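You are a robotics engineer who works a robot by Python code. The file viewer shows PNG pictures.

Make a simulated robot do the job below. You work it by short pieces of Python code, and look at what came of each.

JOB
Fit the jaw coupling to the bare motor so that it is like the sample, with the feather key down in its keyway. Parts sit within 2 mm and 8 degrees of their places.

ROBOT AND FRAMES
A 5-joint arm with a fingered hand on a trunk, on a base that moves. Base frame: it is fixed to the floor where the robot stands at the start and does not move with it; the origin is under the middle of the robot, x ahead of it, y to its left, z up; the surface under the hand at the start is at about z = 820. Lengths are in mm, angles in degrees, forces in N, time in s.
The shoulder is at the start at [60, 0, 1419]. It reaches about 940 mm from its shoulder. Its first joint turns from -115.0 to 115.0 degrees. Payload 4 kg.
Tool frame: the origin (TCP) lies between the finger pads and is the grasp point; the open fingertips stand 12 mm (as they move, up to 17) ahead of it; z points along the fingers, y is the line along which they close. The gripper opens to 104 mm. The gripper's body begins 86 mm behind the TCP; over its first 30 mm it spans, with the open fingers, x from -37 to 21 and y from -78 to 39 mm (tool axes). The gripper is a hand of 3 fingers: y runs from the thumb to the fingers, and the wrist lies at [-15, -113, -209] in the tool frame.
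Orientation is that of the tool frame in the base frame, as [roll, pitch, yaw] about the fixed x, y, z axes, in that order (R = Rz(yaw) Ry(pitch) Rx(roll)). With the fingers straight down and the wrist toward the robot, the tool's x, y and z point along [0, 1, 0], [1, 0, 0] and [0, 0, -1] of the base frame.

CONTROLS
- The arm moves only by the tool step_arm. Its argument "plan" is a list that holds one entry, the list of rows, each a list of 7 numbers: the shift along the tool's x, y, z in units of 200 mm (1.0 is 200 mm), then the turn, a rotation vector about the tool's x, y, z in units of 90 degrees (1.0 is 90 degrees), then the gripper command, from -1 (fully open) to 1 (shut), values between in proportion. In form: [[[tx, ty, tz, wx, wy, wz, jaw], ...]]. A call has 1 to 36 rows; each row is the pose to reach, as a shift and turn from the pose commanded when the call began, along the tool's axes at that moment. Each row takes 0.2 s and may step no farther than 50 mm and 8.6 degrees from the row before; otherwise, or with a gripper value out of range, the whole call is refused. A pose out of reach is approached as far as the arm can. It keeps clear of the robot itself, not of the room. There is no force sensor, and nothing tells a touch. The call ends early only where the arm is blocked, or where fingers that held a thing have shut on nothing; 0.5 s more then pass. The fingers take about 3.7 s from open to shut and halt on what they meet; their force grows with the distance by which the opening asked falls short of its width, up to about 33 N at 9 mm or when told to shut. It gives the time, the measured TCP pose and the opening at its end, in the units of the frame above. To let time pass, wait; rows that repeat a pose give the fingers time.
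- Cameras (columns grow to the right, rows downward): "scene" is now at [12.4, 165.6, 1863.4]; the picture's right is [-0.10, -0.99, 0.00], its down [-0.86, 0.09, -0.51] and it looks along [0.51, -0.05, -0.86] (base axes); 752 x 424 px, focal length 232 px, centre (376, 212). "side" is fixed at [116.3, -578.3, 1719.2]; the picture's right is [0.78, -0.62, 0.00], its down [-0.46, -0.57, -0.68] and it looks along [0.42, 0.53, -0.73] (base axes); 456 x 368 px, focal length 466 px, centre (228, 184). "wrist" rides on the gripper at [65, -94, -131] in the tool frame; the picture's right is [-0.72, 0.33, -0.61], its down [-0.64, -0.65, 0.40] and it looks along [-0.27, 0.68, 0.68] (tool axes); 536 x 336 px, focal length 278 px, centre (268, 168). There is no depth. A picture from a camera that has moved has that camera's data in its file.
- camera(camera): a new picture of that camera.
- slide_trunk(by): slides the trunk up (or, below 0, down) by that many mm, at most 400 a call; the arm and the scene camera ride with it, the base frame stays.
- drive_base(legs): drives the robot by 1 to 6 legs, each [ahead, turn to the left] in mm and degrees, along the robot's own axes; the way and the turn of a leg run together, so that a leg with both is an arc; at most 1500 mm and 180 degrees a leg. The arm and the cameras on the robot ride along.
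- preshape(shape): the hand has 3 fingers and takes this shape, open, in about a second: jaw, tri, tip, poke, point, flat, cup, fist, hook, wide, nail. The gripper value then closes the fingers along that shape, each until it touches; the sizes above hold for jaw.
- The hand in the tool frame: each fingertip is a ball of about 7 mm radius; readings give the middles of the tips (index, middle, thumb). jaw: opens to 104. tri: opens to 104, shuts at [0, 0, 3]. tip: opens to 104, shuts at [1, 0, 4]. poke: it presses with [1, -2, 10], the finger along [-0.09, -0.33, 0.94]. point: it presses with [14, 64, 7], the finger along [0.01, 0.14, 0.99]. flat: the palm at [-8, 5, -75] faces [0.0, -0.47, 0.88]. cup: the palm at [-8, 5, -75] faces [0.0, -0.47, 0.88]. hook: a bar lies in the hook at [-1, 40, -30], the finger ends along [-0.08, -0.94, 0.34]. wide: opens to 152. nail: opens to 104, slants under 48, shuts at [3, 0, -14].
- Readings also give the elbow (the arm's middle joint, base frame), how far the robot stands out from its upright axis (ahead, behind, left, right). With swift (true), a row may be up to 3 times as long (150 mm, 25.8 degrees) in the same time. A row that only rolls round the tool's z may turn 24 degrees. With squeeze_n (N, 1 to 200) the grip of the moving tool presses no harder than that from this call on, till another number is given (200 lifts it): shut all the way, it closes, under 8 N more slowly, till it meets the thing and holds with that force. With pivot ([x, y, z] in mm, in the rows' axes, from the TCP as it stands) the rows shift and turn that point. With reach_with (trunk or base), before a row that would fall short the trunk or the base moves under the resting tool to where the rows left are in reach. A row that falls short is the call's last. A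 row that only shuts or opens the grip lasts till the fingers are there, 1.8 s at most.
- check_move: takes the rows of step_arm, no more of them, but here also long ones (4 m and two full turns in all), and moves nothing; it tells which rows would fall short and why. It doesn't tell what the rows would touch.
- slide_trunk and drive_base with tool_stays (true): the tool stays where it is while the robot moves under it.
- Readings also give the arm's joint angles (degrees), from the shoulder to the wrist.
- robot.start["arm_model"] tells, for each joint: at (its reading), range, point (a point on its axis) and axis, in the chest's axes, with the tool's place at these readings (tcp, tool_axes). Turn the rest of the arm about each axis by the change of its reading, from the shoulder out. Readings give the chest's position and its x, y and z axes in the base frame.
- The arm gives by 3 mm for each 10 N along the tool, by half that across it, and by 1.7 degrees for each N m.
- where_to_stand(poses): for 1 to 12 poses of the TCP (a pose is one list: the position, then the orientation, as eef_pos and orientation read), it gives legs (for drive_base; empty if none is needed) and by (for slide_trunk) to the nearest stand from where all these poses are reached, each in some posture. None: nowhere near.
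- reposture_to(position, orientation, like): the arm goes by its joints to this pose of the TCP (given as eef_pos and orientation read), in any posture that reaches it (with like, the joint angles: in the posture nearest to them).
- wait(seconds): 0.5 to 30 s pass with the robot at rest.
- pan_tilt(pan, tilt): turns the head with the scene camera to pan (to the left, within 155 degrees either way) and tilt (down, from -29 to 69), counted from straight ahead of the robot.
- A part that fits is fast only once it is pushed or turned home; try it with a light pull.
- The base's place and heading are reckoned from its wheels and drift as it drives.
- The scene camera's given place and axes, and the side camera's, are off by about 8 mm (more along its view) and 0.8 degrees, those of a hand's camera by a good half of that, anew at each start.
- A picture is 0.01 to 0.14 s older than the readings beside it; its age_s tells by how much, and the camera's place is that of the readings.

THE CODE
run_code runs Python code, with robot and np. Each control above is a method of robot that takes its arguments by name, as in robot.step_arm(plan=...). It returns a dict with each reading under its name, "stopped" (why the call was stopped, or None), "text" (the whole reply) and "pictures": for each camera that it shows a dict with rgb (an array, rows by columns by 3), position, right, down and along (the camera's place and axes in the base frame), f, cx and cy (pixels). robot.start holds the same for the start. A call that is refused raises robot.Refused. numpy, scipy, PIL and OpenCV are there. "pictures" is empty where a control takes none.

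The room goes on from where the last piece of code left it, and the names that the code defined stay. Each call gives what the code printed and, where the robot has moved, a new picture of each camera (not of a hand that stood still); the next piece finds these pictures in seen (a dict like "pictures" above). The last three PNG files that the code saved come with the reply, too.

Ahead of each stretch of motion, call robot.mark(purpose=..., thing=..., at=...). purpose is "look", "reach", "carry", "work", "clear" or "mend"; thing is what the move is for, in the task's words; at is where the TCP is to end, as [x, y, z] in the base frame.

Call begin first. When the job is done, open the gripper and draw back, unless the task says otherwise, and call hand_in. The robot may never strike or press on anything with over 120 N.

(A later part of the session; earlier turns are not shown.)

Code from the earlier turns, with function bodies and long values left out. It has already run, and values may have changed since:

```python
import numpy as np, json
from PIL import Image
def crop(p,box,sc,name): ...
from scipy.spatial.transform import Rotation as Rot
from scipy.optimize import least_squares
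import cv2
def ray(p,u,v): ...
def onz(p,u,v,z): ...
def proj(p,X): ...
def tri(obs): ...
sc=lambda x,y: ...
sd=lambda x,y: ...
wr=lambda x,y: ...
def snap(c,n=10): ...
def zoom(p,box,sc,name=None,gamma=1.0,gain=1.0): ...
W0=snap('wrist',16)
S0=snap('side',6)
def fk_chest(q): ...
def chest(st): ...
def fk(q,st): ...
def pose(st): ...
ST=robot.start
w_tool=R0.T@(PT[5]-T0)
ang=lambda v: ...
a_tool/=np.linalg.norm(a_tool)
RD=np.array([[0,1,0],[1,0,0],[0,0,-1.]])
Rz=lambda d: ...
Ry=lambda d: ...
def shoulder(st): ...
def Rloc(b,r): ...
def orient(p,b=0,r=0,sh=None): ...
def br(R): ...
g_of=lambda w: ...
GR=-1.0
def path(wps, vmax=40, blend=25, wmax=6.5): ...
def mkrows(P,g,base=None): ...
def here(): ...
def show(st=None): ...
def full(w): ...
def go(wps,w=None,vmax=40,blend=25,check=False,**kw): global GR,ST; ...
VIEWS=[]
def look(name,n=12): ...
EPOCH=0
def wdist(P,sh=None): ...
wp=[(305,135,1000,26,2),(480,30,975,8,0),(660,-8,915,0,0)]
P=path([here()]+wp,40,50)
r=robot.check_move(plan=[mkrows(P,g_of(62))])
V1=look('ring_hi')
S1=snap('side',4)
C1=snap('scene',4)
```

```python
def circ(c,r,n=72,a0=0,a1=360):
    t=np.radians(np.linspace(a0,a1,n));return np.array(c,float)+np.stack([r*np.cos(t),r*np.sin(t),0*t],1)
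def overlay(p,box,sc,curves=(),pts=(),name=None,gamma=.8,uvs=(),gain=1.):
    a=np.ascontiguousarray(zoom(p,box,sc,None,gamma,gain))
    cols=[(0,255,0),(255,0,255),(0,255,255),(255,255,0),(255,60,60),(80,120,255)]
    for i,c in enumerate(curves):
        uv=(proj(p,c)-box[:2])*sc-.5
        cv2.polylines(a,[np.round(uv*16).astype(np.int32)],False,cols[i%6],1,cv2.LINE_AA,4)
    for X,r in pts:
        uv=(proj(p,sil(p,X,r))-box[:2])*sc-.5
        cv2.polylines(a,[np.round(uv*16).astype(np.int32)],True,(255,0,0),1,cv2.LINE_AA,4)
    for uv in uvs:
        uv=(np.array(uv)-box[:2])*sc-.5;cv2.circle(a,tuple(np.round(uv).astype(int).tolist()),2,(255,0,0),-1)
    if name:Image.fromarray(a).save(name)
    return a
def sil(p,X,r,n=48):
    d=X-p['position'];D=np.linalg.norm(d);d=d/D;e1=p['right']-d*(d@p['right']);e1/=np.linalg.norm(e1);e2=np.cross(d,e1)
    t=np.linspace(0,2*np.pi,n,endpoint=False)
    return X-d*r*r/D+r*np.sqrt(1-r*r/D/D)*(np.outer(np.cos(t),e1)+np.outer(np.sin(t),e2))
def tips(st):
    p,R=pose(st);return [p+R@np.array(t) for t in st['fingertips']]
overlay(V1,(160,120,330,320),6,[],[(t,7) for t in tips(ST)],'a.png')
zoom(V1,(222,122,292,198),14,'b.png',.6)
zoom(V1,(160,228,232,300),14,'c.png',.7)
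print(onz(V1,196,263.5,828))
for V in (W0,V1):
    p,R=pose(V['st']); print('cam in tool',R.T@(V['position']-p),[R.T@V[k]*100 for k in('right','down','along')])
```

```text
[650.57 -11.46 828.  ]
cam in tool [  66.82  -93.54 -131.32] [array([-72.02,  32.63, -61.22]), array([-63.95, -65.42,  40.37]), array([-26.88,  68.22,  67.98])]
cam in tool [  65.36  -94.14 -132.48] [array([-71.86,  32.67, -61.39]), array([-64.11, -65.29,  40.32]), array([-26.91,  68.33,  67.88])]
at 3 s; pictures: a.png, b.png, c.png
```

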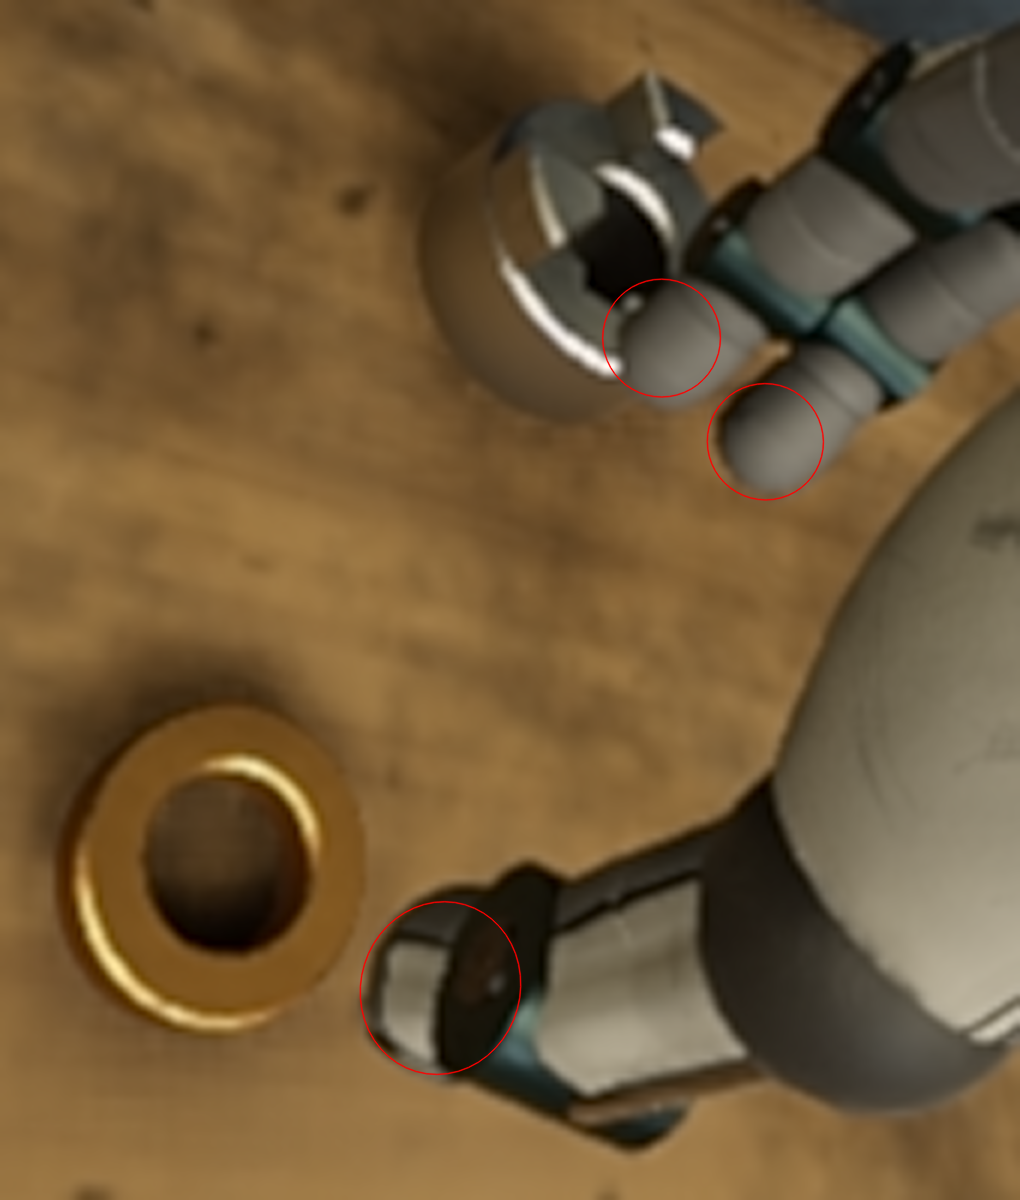

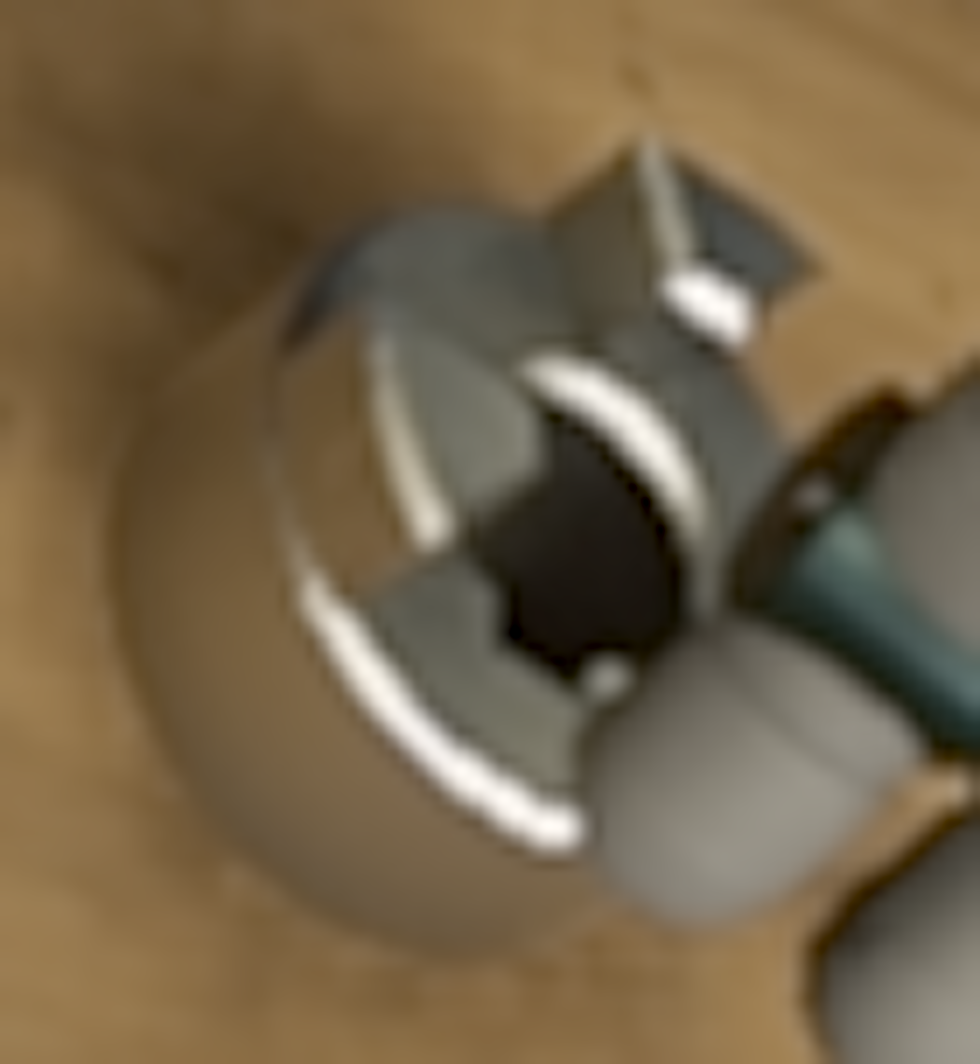

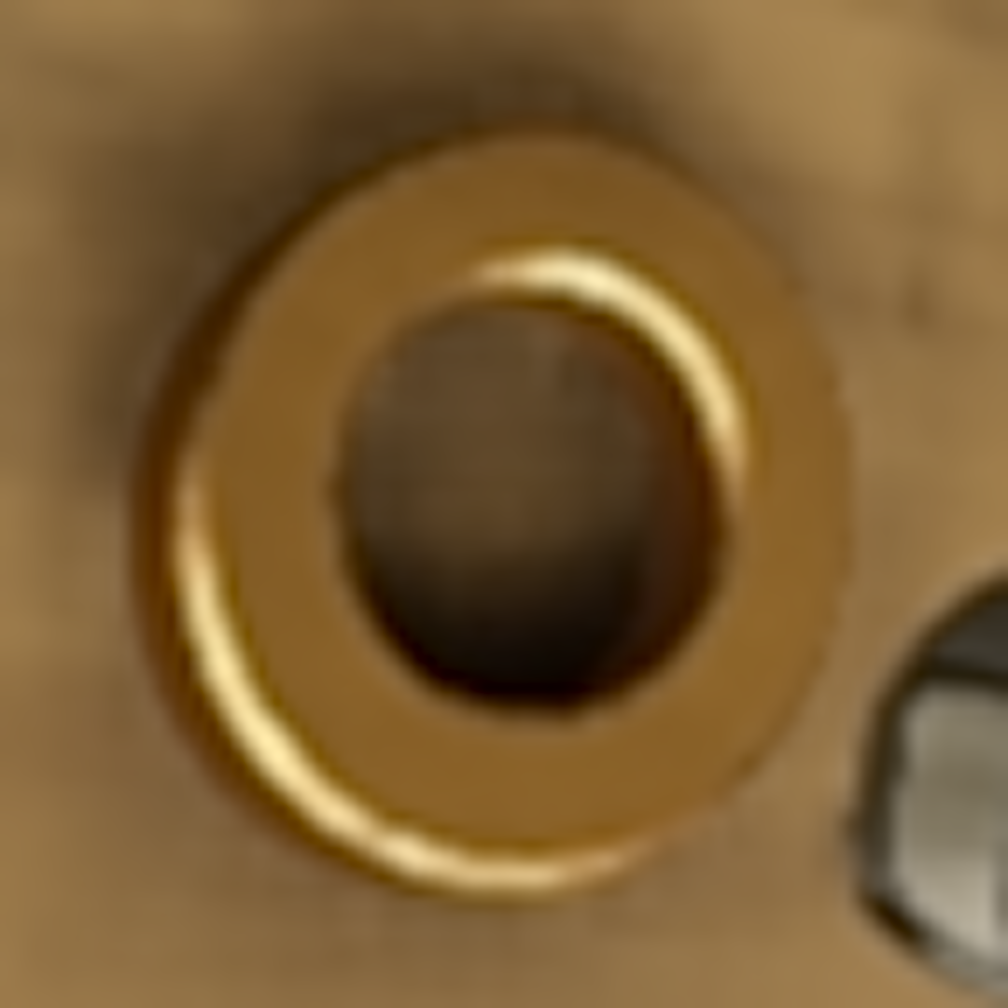

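```python
robot.mark(purpose='reach',thing='brass spacer ring',at=[651,-10,832])
ST=robot.slide_trunk(by=-58);show()
V2=look('ring_lo');zoom(V2,(0,0,536,336),2.5,'a.png',.85)
p,R=pose(ST); print('cam in tool',R.T@(V2['position']-p),[R.T@V2[k]*100 for k in('right','down','along')])
for V in VIEWS: print(fk(V['st']['joint angles'],V['st'])[0]-pose(V['st'])[0])
```

```text
t 4.7 stop None tcp [659.8  -9.2 858.5] psi,b,r [-2.23  0.2  -0.16] w 61.1 tips [[6.9, 38.3, 3.8], [-11.1, 36.4, 3.4], [-0.5, -39.8, 3.2]] q [2.3, 78.1, 0.0, 83.6, 0.0, -18.9, -0.2] chest [0.7, 1.0, 1359.2] base [1.1, 4.4, -0.1]
cam in tool [  66.9   -92.76 -131.34] [array([-71.86,  32.57, -61.43]), array([-64.03, -65.47,  40.18]), array([-27.13,  68.21,  67.91])]
[0.6  0.4  0.27]
[ 1.05 -0.42  0.56]
[1.69 0.88 0.25]
at 5 s; pictures: scene, wrist, side, a.png
```

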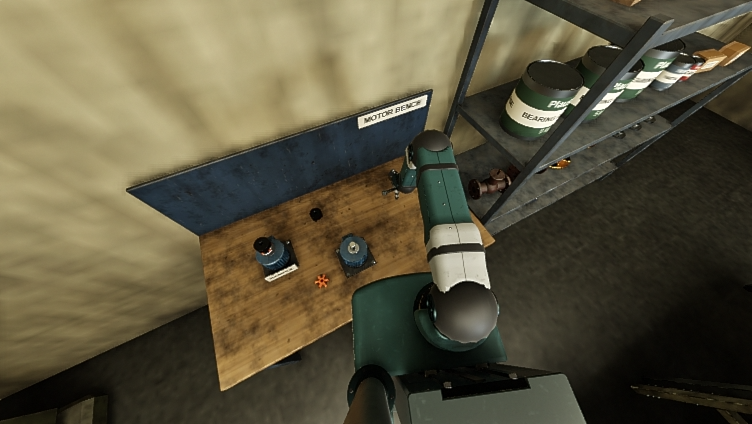

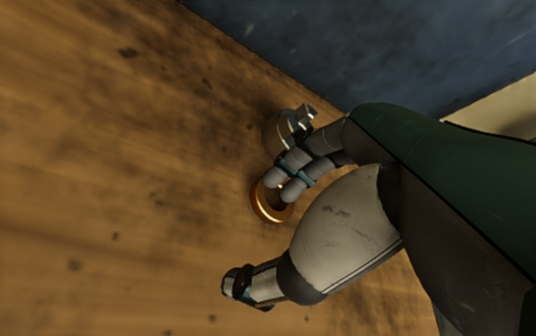

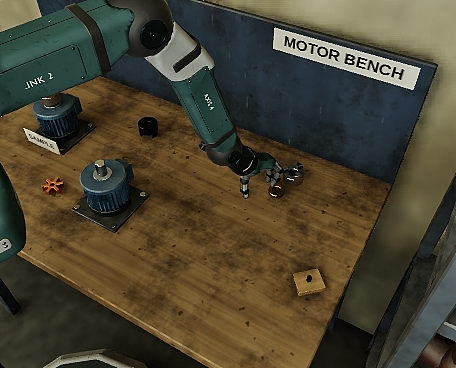

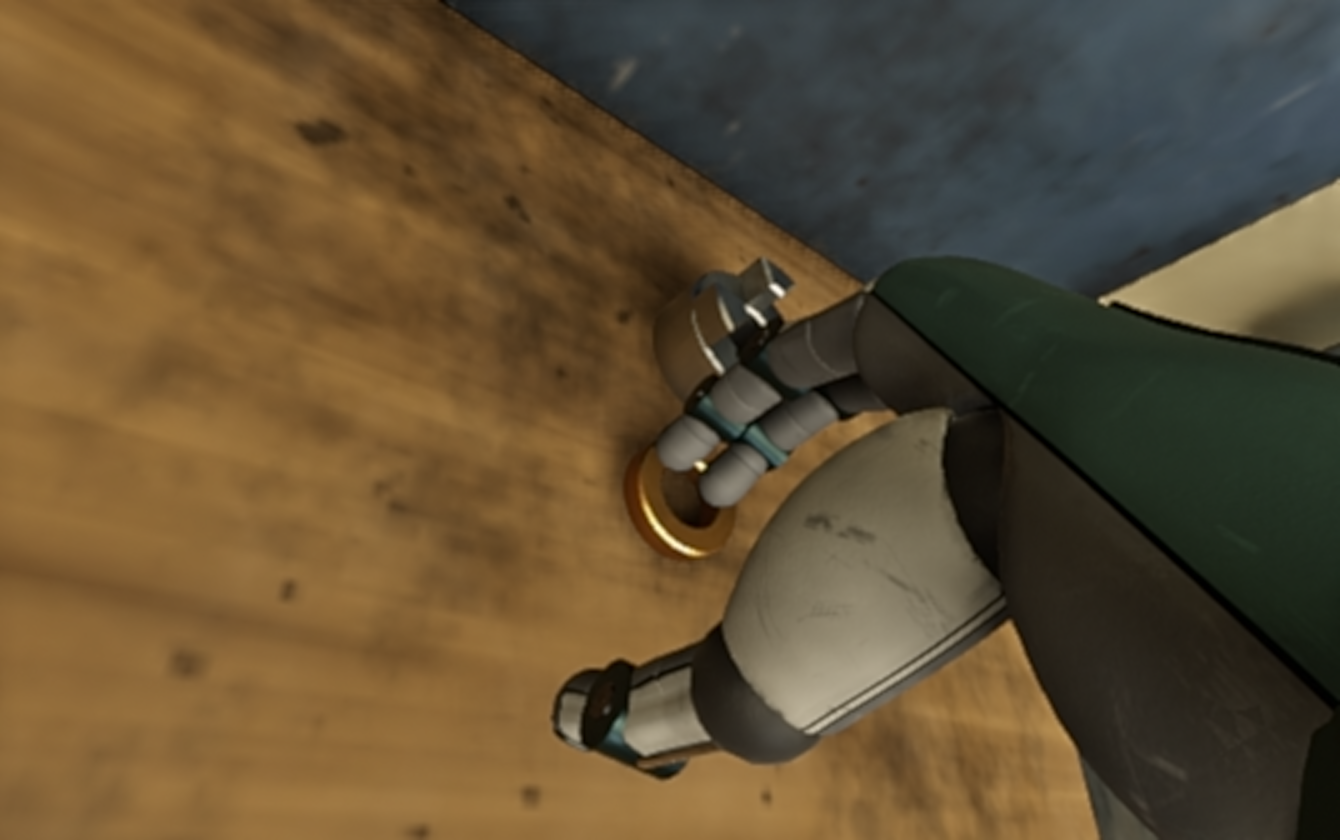

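```python
S2=snap('side',4)
Image.fromarray(np.hstack([zoom(S1,(220,130,320,230),6,None,.7),zoom(S2,(220,130,320,230),6,None,.7)])).save('a.png')
d=np.abs(S1['f32']-S2['f32']).max(2);Image.fromarray(np.clip(d*3,0,255).astype(np.uint8)).resize((912,736)).save('b.png')
print(onz(V2,274,199,828))
zoom(V2,(236,164,308,236),14,'c.png',.7)
```

```text
[707.08 -25.76 828.  ]
at 5 s; pictures: a.png, b.png, c.png
```

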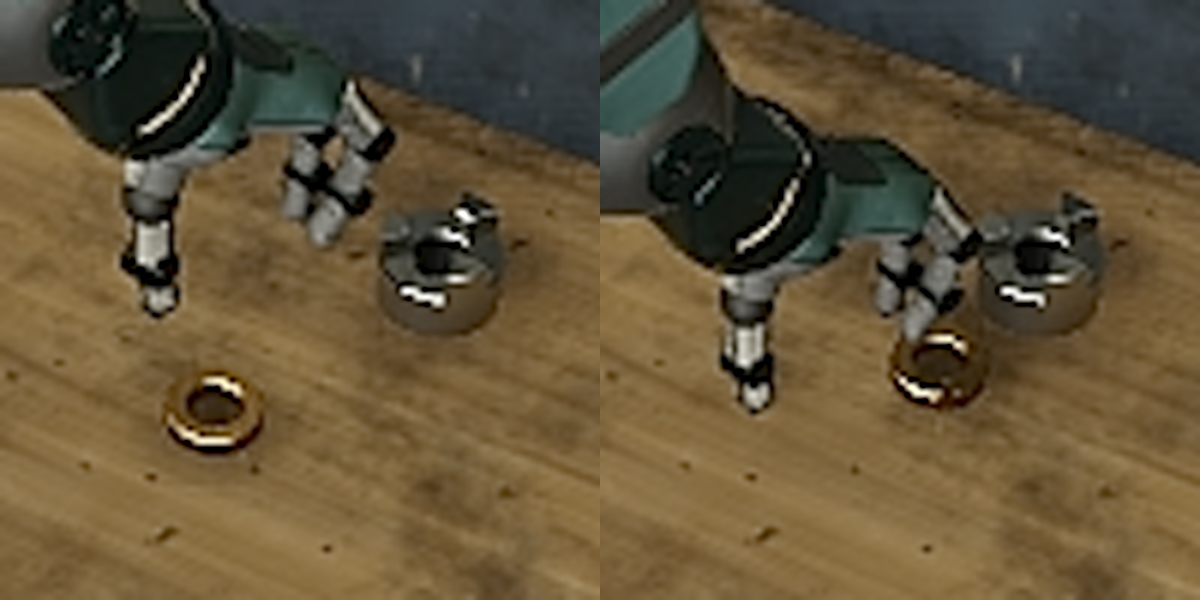

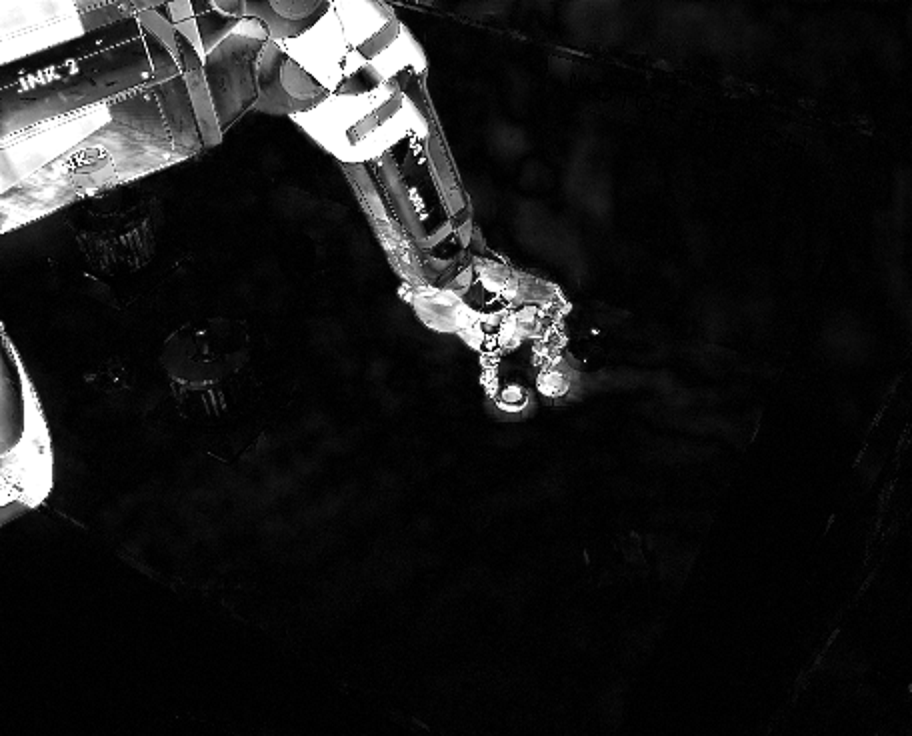

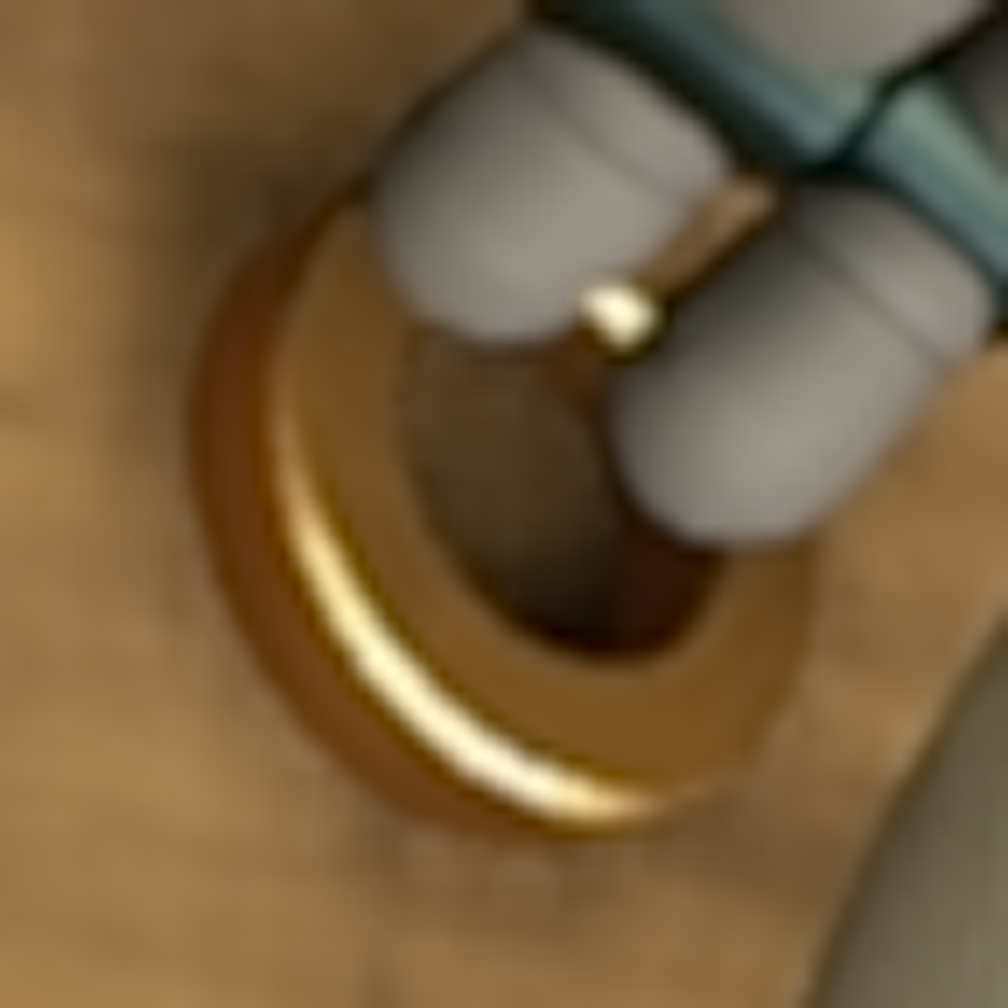

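```python
NT=np.array([np.cos(np.radians(21)),np.sin(np.radians(21))]);TT=np.array([-NT[1],NT[0]])
HAND=np.array([[536,150],[450,112],[360,92],[335,105],[295,120],[255,165],[250,195],[245,245],[195,280],[190,336],[536,336]],np.int32)
OBJS={'motor':[(364,211,104,820,832),(364,211,62,820,930),(420,232,40,820,920),(364,211,32,820,1005)],'sample':[(396,560,115,820,870),(396,560,80,820,930),(396,560,36,820,1010)],
 'spider':[(274,358,45,820,835)],'black':[(590,392,50,820,860)],'hub':[(783,-16,48,820,860)],'ring':[(651,-11,35,820,830),(707,-26,35,820,830)],'block':[(590,-268,55,820,850)]}
def tmask(V):
    H,W=V['rgb'].shape[:2];m=np.full((H,W),255,np.uint8)
    if 'st' in V: cv2.fillPoly(m,[HAND],0)
    for poly in V.get('maskpoly',[]): cv2.fillPoly(m,[np.array(poly,np.int32)],0)
    cyl=[c for k,L in OBJS.items() if k not in V.get('gone',()) for c in L]
    if V.get('held'):
        p,_=pose(V['st']);cyl.append((p[0],p[1],V['held'],p[2]-28,p[2]+20))
    for x,y,r,z0,z1 in cyl:
        X=np.vstack([circ((x,y,z0),r,24),circ((x,y,z1),r,24)]);X=X[(X-V['position'])@V['along']>15]
        if len(X)>2: cv2.fillConvexPoly(m,cv2.convexHull(np.clip(proj(V,X),-5000,5000).astype(np.int32)),0)
    m[:3]=0;m[-3:]=0;m[:,:3]=0;m[:,-3:]=0
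    return m
def proj(p,X):
    X=np.asarray(X,float)-p['position'];z=X@p['along'];x=(X@p['right'])/z;y=(X@p['down'])/z
    k=1+p.get('k1',0)*np.minimum(x*x+y*y,2)
    return np.stack([p['cx']+p['f']*x*k,p['cy']+p['f']*y*k],-1)
def rays(p,uv):
    uv=np.asarray(uv,float);xd=(uv[...,0]-p['cx'])/p['f'];yd=(uv[...,1]-p['cy'])/p['f'];x,y=xd,yd
    if p.get('k1',0):
        for i in range(6): k=1+p['k1']*(x*x+y*y);x=xd/k;y=yd/k
    d=p['along']+x[...,None]*p['right']+y[...,None]*p['down'];return d/np.linalg.norm(d,axis=-1,keepdims=True)
def ray(p,u,v): return np.array(p['position'],float),rays(p,[[u,v]])[0]
def onzs(p,uv,z):
    d=rays(p,uv);return p['position']+d*((z-p['position'][2])/d[...,2])[...,None]
GX,GY=np.meshgrid(np.arange(0,1000,1.),np.arange(-430,940,1.));ZT=820.
def rect(V):
    X=np.stack([GX,GY,np.full_like(GX,ZT)],-1);uv=(proj(V,X)-.5).astype(np.float32)
    g=np.log(V['f32'][...,:2].mean(2)+8).astype(np.float32)
    a=cv2.remap(g,uv[...,0],uv[...,1],cv2.INTER_CUBIC);m=cv2.remap(tmask(V),uv[...,0],uv[...,1],cv2.INTER_NEAREST)>0
    D=X-V['position'];dist=np.linalg.norm(D,axis=-1);n=GX*NT[0]+GY*NT[1];t=GX*TT[0]+GY*TT[1]
    m&=(D@V['along']>30)&(n>220)&(n<825)&(t>-510)&(t<655)
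    if 'st' in V: m&=(dist*dist/(V['position'][2]-ZT)/V['f']<4.5)
    mf=m.astype(np.float32);bl=lambda s:cv2.GaussianBlur(a*mf,(0,0),s)/(cv2.GaussianBlur(mf,(0,0),s)+1e-6)
    return dict(fine=(bl(1.2)-bl(7))*mf,coarse=(bl(2.2)-bl(9))*mf,m=m)
def match(A,B,ra,rb,sr=14,thr=.8):
    side=('st' not in A) or ('st' not in B);key='coarse' if side else 'fine';h=24 if side else 18
    m=cv2.erode((ra['m']&rb['m']).astype(np.uint8),np.ones((2*h+5,2*h+5),np.uint8));out=[]
    for i in range(h+sr,GX.shape[0]-h-sr-1,h+4):
        for j in range(h+sr,GX.shape[1]-h-sr-1,h+4):
            if not m[i,j]: continue
            t=ra[key][i-h:i+h+1,j-h:j+h+1];c=cv2.matchTemplate(rb[key][i-h-sr:i+h+sr+1,j-h-sr:j+h+sr+1],t,cv2.TM_CCOEFF_NORMED)
            y,x=np.unravel_index(c.argmax(),c.shape)
            if c[y,x]<thr or min(x,y)<1 or max(x,y)>2*sr-1: continue
            g=np.array([c[y,x+1]-c[y,x-1],c[y+1,x]-c[y-1,x]])/2;hxy=(c[y+1,x+1]+c[y-1,x-1]-c[y+1,x-1]-c[y-1,x+1])/4
            Hs=-np.array([[c[y,x+1]+c[y,x-1]-2*c[y,x],hxy],[hxy,c[y+1,x]+c[y-1,x]-2*c[y,x]]],float)
            if np.linalg.eigvalsh(Hs)[0]<.004: continue
            d=np.linalg.solve(Hs,g)
            if np.abs(d).max()>1.2: continue
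            Xa=np.array([GX[i,j],GY[i,j],ZT]);Xb=Xa+[x-sr+d[0],y-sr+d[1],0]
            L=np.linalg.cholesky(Hs/(max(1-c[y,x],0)+.02)*8).T
            out.append([*proj(A,Xa),*proj(B,Xb),*L.ravel(),*(Xb-Xa)[:2]])
    return np.array(out)
S1['maskpoly']=[[(0,0),(250,0),(300,150),(290,180),(240,190),(190,130),(120,40),(0,80)],[(0,150),(25,150),(25,240),(0,240)]];S1['name']='side'
for V in VIEWS+[S1]: V['raw']={k:np.array(V[k]) for k in('position','right','down','along','f')}
RC={V['name']:rect(V) for V in VIEWS+[S1]}
MT={}
AL=VIEWS+[S1]
for i,A in enumerate(AL):
    for B in AL[i+1:]:
        M=match(A,B,RC[A['name']],RC[B['name']],sr=24)
        if len(M)>3: MT[A['name'],B['name']]=M;print(A['name'],B['name'],len(M),np.median(M[:,-2:],0),M[:,-2:].std(0))
Image.fromarray(np.clip(np.hstack([RC[k]['coarse'] for k in RC])*900+128,0,255).astype(np.uint8)[::-1]).resize((1600,548)).save('a.png')
```

```text
ring_hi ring_lo 35 [-0.23  0.01] [0.46 0.33]
at 5 s; pictures: a.png
```

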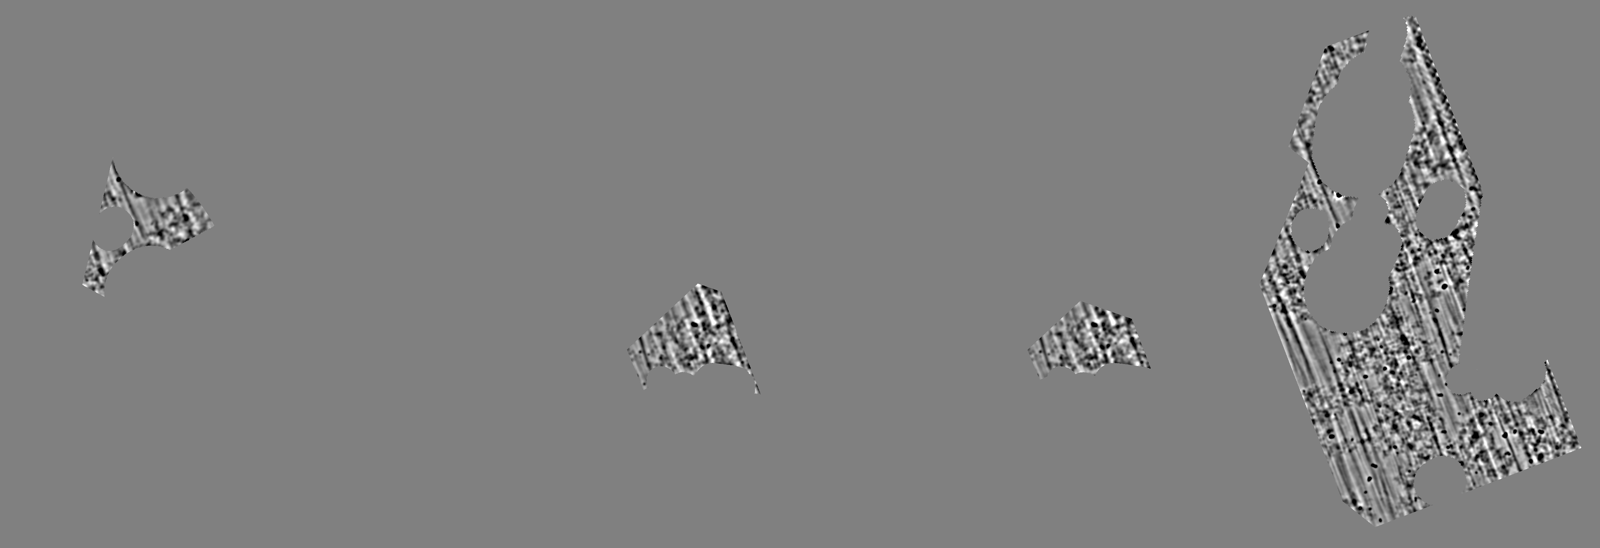

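```python
from scipy.ndimage import map_coordinates
SM=dict(S1);a=S1['f32'].copy();a[:,112:]=S0['f32'][:,112:];SM['f32']=a;SM['maskpoly']=[[(0,0),(112,0),(112,40),(0,80)],[(0,150),(25,150),(25,240),(0,240)]]
RC['side']=rect(SM)
for A in VIEWS:
    M=match(A,SM,RC[A['name']],RC['side'],sr=24,thr=.7)
    if len(M)>0: MT[A['name'],'side']=M;print(A['name'],len(M),np.median(M[:,-2:],0),M[:,-2:].std(0))
def samp(V,uv): return np.stack([map_coordinates(V['f32'][...,c],[uv[...,1]-.5,uv[...,0]-.5],order=3,mode='nearest') for c in range(3)],-1)
def edges(V,uv,rng=2.5,thr=4,fn=None):
    t=np.gradient(uv,axis=0);t/=np.linalg.norm(t,axis=1,keepdims=True);n=np.stack([t[:,1],-t[:,0]],1)
    s=np.arange(-rng,rng+.01,.1);I=samp(V,uv[:,None]+n[:,None]*s[None,:,None])
    if fn: I=fn(I)[...,None]
    g=np.linalg.norm(np.gradient(I,.1,axis=1),axis=-1);k=g.argmax(1);ok=(k>1)&(k<len(s)-2)&(g.max(1)>thr)
    return (uv+n*s[k][:,None])[ok]
def tipedges(V,i,a0,a1):
    uv=proj(V,sil(V,tips(V['st'])[i],6.6,72));idx=np.arange(a0//5,a1//5+1)%72
    return edges(V,uv[idx]+[1,.3],2.5)
TIPO=[(V1,1,tipedges(V1,1,50,220)),(V2,0,tipedges(V2,0,70,215)),(V1,2,tipedges(V1,2,110,230)),(W0,0,tipedges(W0,0,70,200))]
Image.fromarray(np.hstack([overlay(V,(int(e[:,0].mean())-12,int(e[:,1].mean())-20,int(e[:,0].mean())+24,int(e[:,1].mean())+16),10,[],[(tips(V['st'])[i],6.6)],uvs=e) for V,i,e in TIPO])).save('a.png')
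```

```text
ring_hi 19 [6.23 0.66] [0.31 0.2 ]
ring_lo 14 [6.28 0.53] [0.57 0.5 ]
at 5 s; pictures: a.png
```

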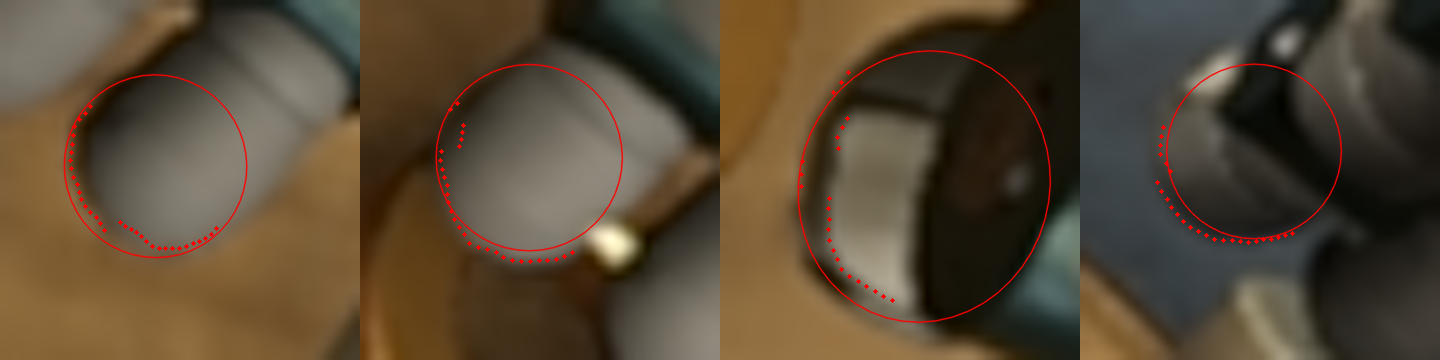

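```python
def curve_d(V,X,uv):
    c=proj(V,X);uv=np.asarray(uv,float);A=c[:-1];D=c[1:]-A
    t=np.clip(((uv[:,None]-A)*D).sum(-1)/((D*D).sum(-1)+1e-12),0,1);E=uv[:,None]-(A+t[...,None]*D);d=np.linalg.norm(E,axis=-1);k=d.argmin(1);i=np.arange(len(uv))
    return d[i,k]*np.sign(E[i,k,0]*D[k,1]-E[i,k,1]*D[k,0])
px=lambda box,sc,L:np.array(L,float)/sc+box
r1_top=px((160,228),14,[(550,130),(700,190),(800,310),(852,480),(825,660),(750,785),(400,170),(300,255)])
r1_bot=px((160,228),14,[(200,360),(145,470),(130,560),(160,710),(240,820)])
r1_in=px((160,228),14,[(335,480),(380,630),(530,715),(660,665),(385,340)])
r2_bot=px((236,164),14,[(225,270),(185,420),(220,590),(320,750),(450,828)])
r2_top=px((236,164),14,[(815,580),(790,700),(735,785),(335,215)])
r2_in=px((236,164),14,[(405,430),(450,560),(540,645),(620,660),(700,615)])
def f(x):
    c1=x[:2];c2=x[2:4];ro,ri,h=x[4:]
    return np.r_[curve_d(V1,circ((*c1,820+h),ro),r1_top),curve_d(V1,circ((*c1,820),ro),r1_bot),curve_d(V1,circ((*c1,820+h),ri),r1_in),curve_d(V2,circ((*c2,820+h),ro),r2_top),curve_d(V2,circ((*c2,820),ro),r2_bot),curve_d(V2,circ((*c2,820+h),ri),r2_in)]
r=least_squares(f,[651,-11,707,-26,19,11.5,8]);print(r.x,r.fun.std())
def hubmodel(c,z0,yaw,R=27,H=24,J=12,ri=11.5,rj=14,ja=19,kw=4.3,kd=15):
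    cv=[circ((*c,z0),R),circ((*c,z0+H),R),circ((*c,z0+H),ri)]
    M=Rz(yaw);C=np.array([*c,0])
    cv.append(np.array([[np.sqrt(ri*ri-kw*kw),kw,z0+H],[kd,kw,z0+H],[kd,-kw,z0+H],[np.sqrt(ri*ri-kw*kw),-kw,z0+H]])@M.T+C)
    for k in(60,180,300):
        a=yaw+k;w=R*np.sin(np.radians(30-ja));ji=30-np.degrees(np.arcsin(w/rj))
        o=circ((*c,z0+H+J),R,10,a-ja,a+ja);i=circ((*c,z0+H+J),rj,5,a+ji,a-ji);cv.append(np.vstack([o[:1]-[0,0,J],o,o[-1:]-[0,0,J],o[-1:],i,o[:1]]))
    return cv
print(onz(V1,222+580/14,122+520/14,844))
overlay(V1,(222,122,292,198),14,hubmodel((781,-17),820,184),name='a.png',gamma=.6);
```

```text
[651.39 -13.06 709.28 -26.39  20.46  12.29   9.45] 0.4866322549548589
[777.03 -19.29 844.  ]
at 5 s; pictures: a.png
```

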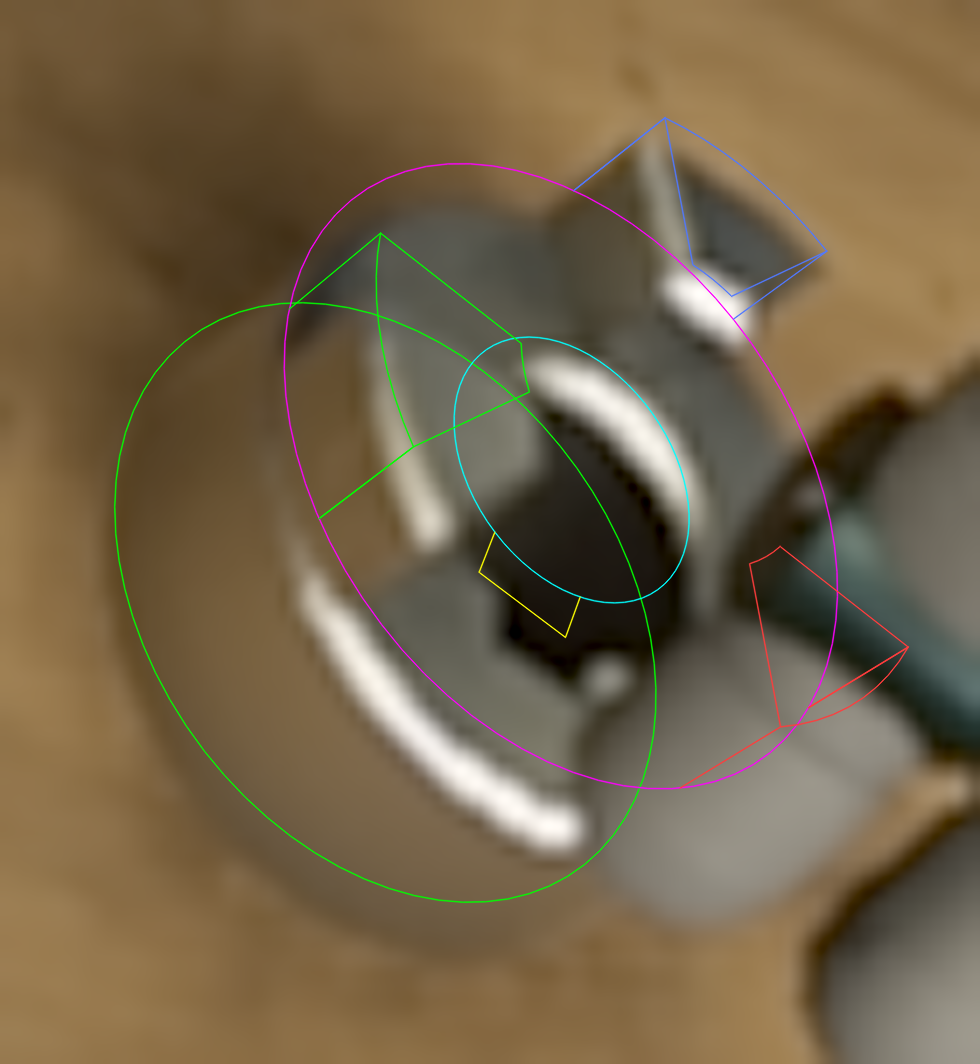

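```python
b1=(222,122)
h_bot=px(b1,14,[(170,385),(115,500),(120,640),(190,800),(300,910),(450,960)])
h_top=px(b1,14,[(330,240),(430,200),(520,215),(740,390),(780,470),(270,440),(295,570),(350,700),(440,795),(545,850)])
jw=px(b1,14,[(648,138),(820,268),(365,305),(435,555)])
def f(x):
    c=x[:2];R,H,J,yaw,ja=x[2:]
    P=np.array([[c[0]+R*np.cos(np.radians(a)),c[1]+R*np.sin(np.radians(a)),820+H+J] for a in(yaw+180+ja,yaw+180-ja,yaw-60-ja,yaw-60+ja)])
    return np.r_[curve_d(V1,circ((*c,820),R),h_bot),curve_d(V1,circ((*c,820+H),R),h_top),(proj(V1,P)-jw).ravel()]
r=least_squares(f,[777,-19,27,24,12,184,19]);print(r.x,r.fun.std())
p,R=pose(ST)
def trirel(wuv,suv): return R.T@(tri([(V2,*wuv),(S2,*(np.array(suv)+soff))])[0]-p)
sv=lambda x,y:(220+(x-600)/6,130+y/6)
soff=proj(S2,tips(ST)[1])-sv(915,327);print(soff)
print('mid tip',trirel((288.3,192.8),sv(915,327)),'mid DIP',trirel((304.5,177.5),sv(934,297)),'index tip',trirel((272.5,178),sv(887,300)),'index DIP',trirel((287.5,165),sv(900,273)))
zoom(S2,(235,140,310,210),14,'a.png',.7);
```

```text
[777.67 -19.6   28.47  21.21  14.53 190.32  19.88] 0.45572619406340653
[-2.34  1.01]
mid tip [-10.11  37.6    4.33] mid DIP [-10.45  46.64  -8.92] index tip [ 7.23 36.34  2.04] index DIP [  6.99  42.29 -11.06]
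at 5 s; pictures: a.png
```

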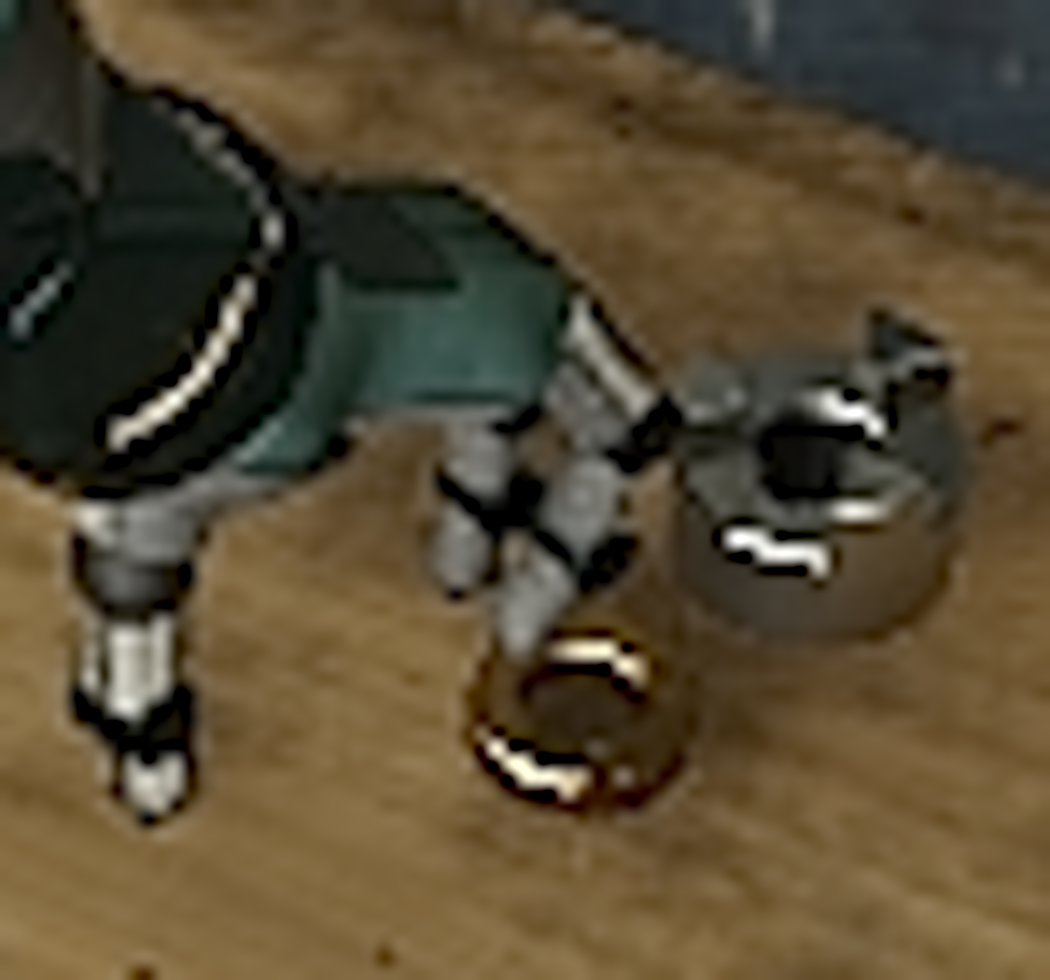

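```python
ring=np.array([709.3,-26.4,820]);R=orient(ring)
gp=ring+R[:,0]*1.9-R[:,1]*(58.7-28.2);print(gp)
robot.mark(purpose='reach',thing='brass spacer ring',at=[float(gp[0]),float(gp[1]),831.5])
go([(gp[0],gp[1],856),(gp[0],gp[1],846)],w=104,vmax=6,blend=8)
V3=look('ring_3');overlay(V3,(170,90,400,300),5,[circ(ring+[0,0,10],20.5),circ(ring,20.5),circ((777.7,-19.6,841.2),28.4)],[(t,6.6) for t in tips(ST)],'a.png');print(tips(ST))
```

```text
[678.99 -22.52 820.  ]
t 6.6 stop None tcp [680.4 -22.1 845.3] psi,b,r [-3.63  0.1  -0.16] w 96.8 tips [[6.1, 59.2, 3.1], [-11.1, 58.9, 3.2], [0.6, -59.8, 0.3]] q [3.5, 81.8, 0.0, 76.6, 0.0, -15.4, 0.1] chest [0.9, 1.1, 1359.2] base [1.1, 4.4, -0.1]
err [ 1.41  0.42 -0.7 ]
[array([739.87, -19.63, 842.29]), array([738.52, -36.78, 842.22]), array([620.75, -17.85, 844.89])]
at 14 s; pictures: scene, wrist, side, a.png
```

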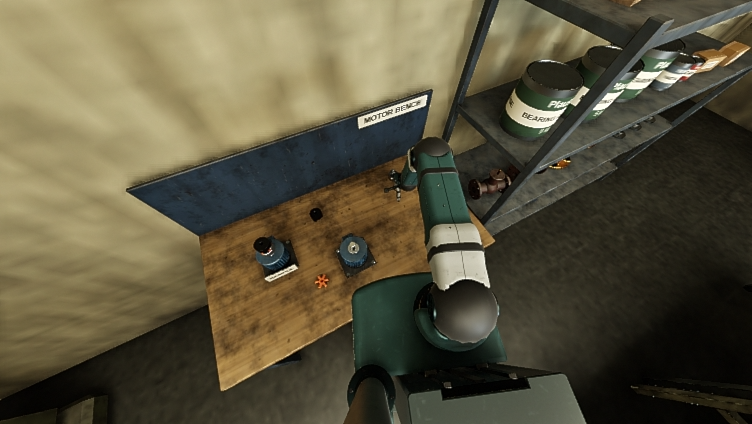

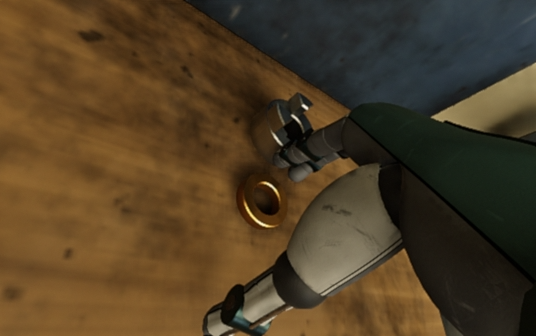

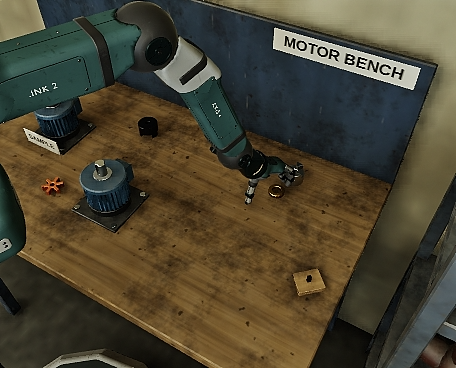

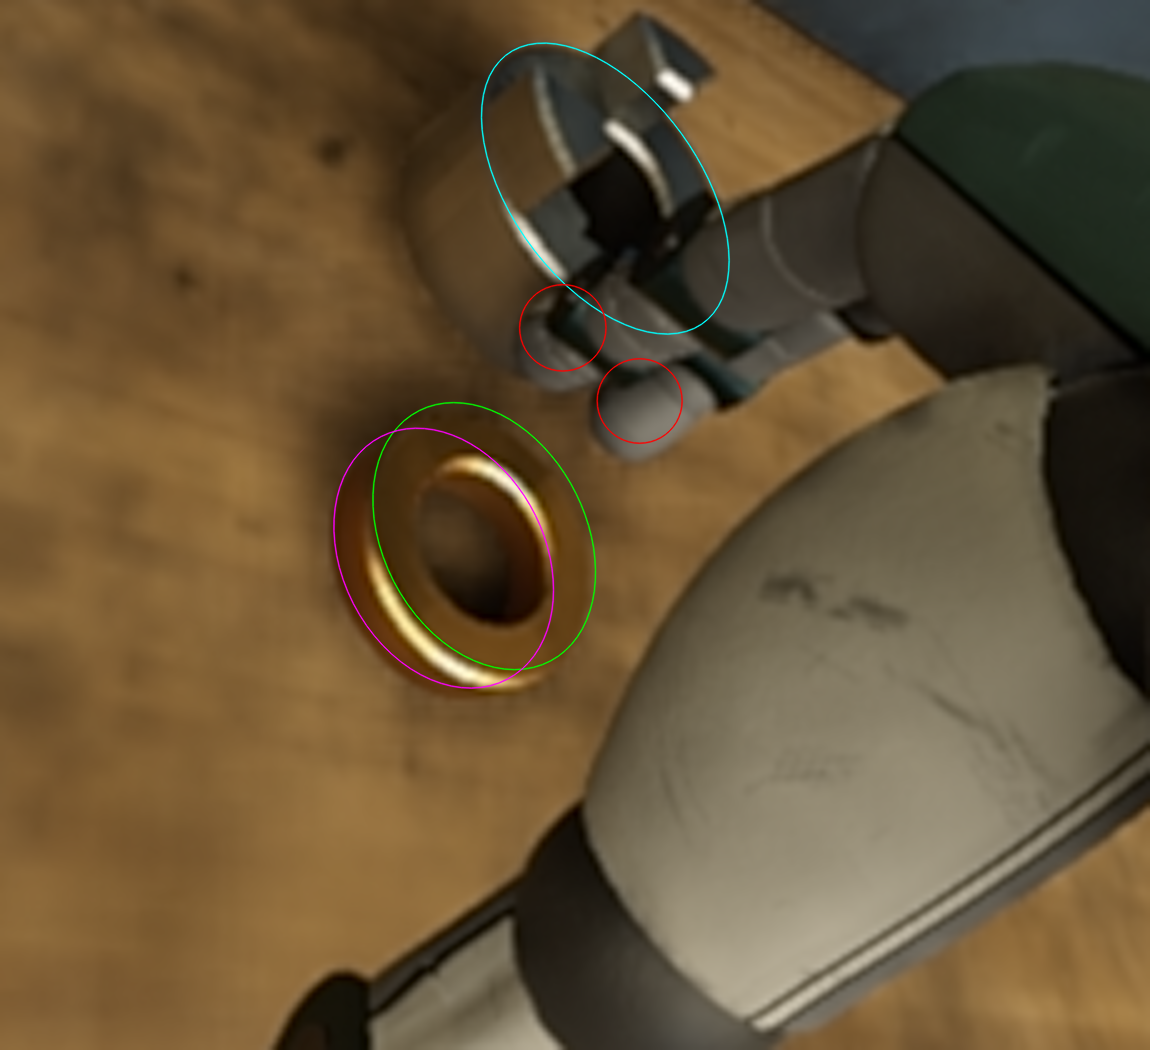

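```python
def ortho(M): u,_,v=np.linalg.svd(M);return u@v
def camR(d): return ortho(np.stack([d['right'],d['down'],d['along']],1))
def look(name,n=4,**kw):
    p=snap('wrist',n);p['st']={k:v for k,v in ST.items() if k!='pictures'};p['name']=name;p['epoch']=EPOCH;p['gone']=tuple(GONE);p.update(kw)
    p['raw']={k:np.array(p[k]) for k in('position','right','down','along','f')};VIEWS.append(p);return p
GONE=[]
V3['raw']={k:np.array(V3[k]) for k in('position','right','down','along','f')}
for V in VIEWS:
    p,R=pose(V['st']);pf,Rf=fk(V['st']['joint angles'],V['st'])
    print(V['name'],R.T@(V['raw']['position']-p),Rot.from_matrix(R.T@camR(V['raw'])).as_rotvec(degrees=True),'fk',pf-p,Rot.from_matrix(Rf@R.T).as_rotvec(degrees=True))
w=seen['wrist'];print(w['position'],V3['position'],np.abs(w['rgb']-V3['f32']).mean())
r=robot.camera(camera='wrist');print(r['text'],r['taken'])
print(ST['text'])
```

```text
start [  66.82  -93.54 -131.32] [-38.8   47.82 134.49] fk [0.6  0.4  0.27] [ 0.05 -0.03 -0.06]
ring_hi [  65.36  -94.14 -132.48] [-38.89  47.85 134.35] fk [ 1.05 -0.42  0.56] [-0.01  0.12 -0.05]
ring_lo [  66.9   -92.76 -131.34] [-39.01  47.74 134.44] fk [1.69 0.88 0.25] [-0.01  0.01 -0.05]
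ring_3 [  65.32  -96.05 -131.18] [-38.77  47.83 134.53] fk [0.13 0.26 0.02] [ 0.17  0.11 -0.08]
[588.3  49.2 976.2] [588.3  49.2 976.2] 1.0208148
taken 
time_s: 6.6
eef_pos: [680.4, -22.1, 845.3]
orientation: [179.9, 0.1, 86.5]
gripper_width: 96.8
shape: jaw
fingertips: [[6.1, 59.2, 3.1], [-11.1, 58.9, 3.2], [0.6, -59.8, 0.3]]
joint angles: [3.5, 81.8, 0.0, 76.6, 0.0, -15.4, 0.1]
elbow: [401.2, -21.3, 1369.5]
joints allow a turn about the tool's z of: [0.0, 0.0]
trunk travel left (down, up): [-874.0, 116.0]
robot x, y, heading: [1.1, 4.4, -0.1]
stands out: [756.0, 286.0, 326.0, 326.0]
chest position: [0.9, 1.1, 1359.2]
chest axes: [[1.0, 0.0, -0.0001], [0.0, 1.0, -0.0001], [0.0001, 0.0001, 1.0]]
head pan, tilt: [-6.0, 59.3]
at 16 s; pictures: none, as the robot has not moved
```

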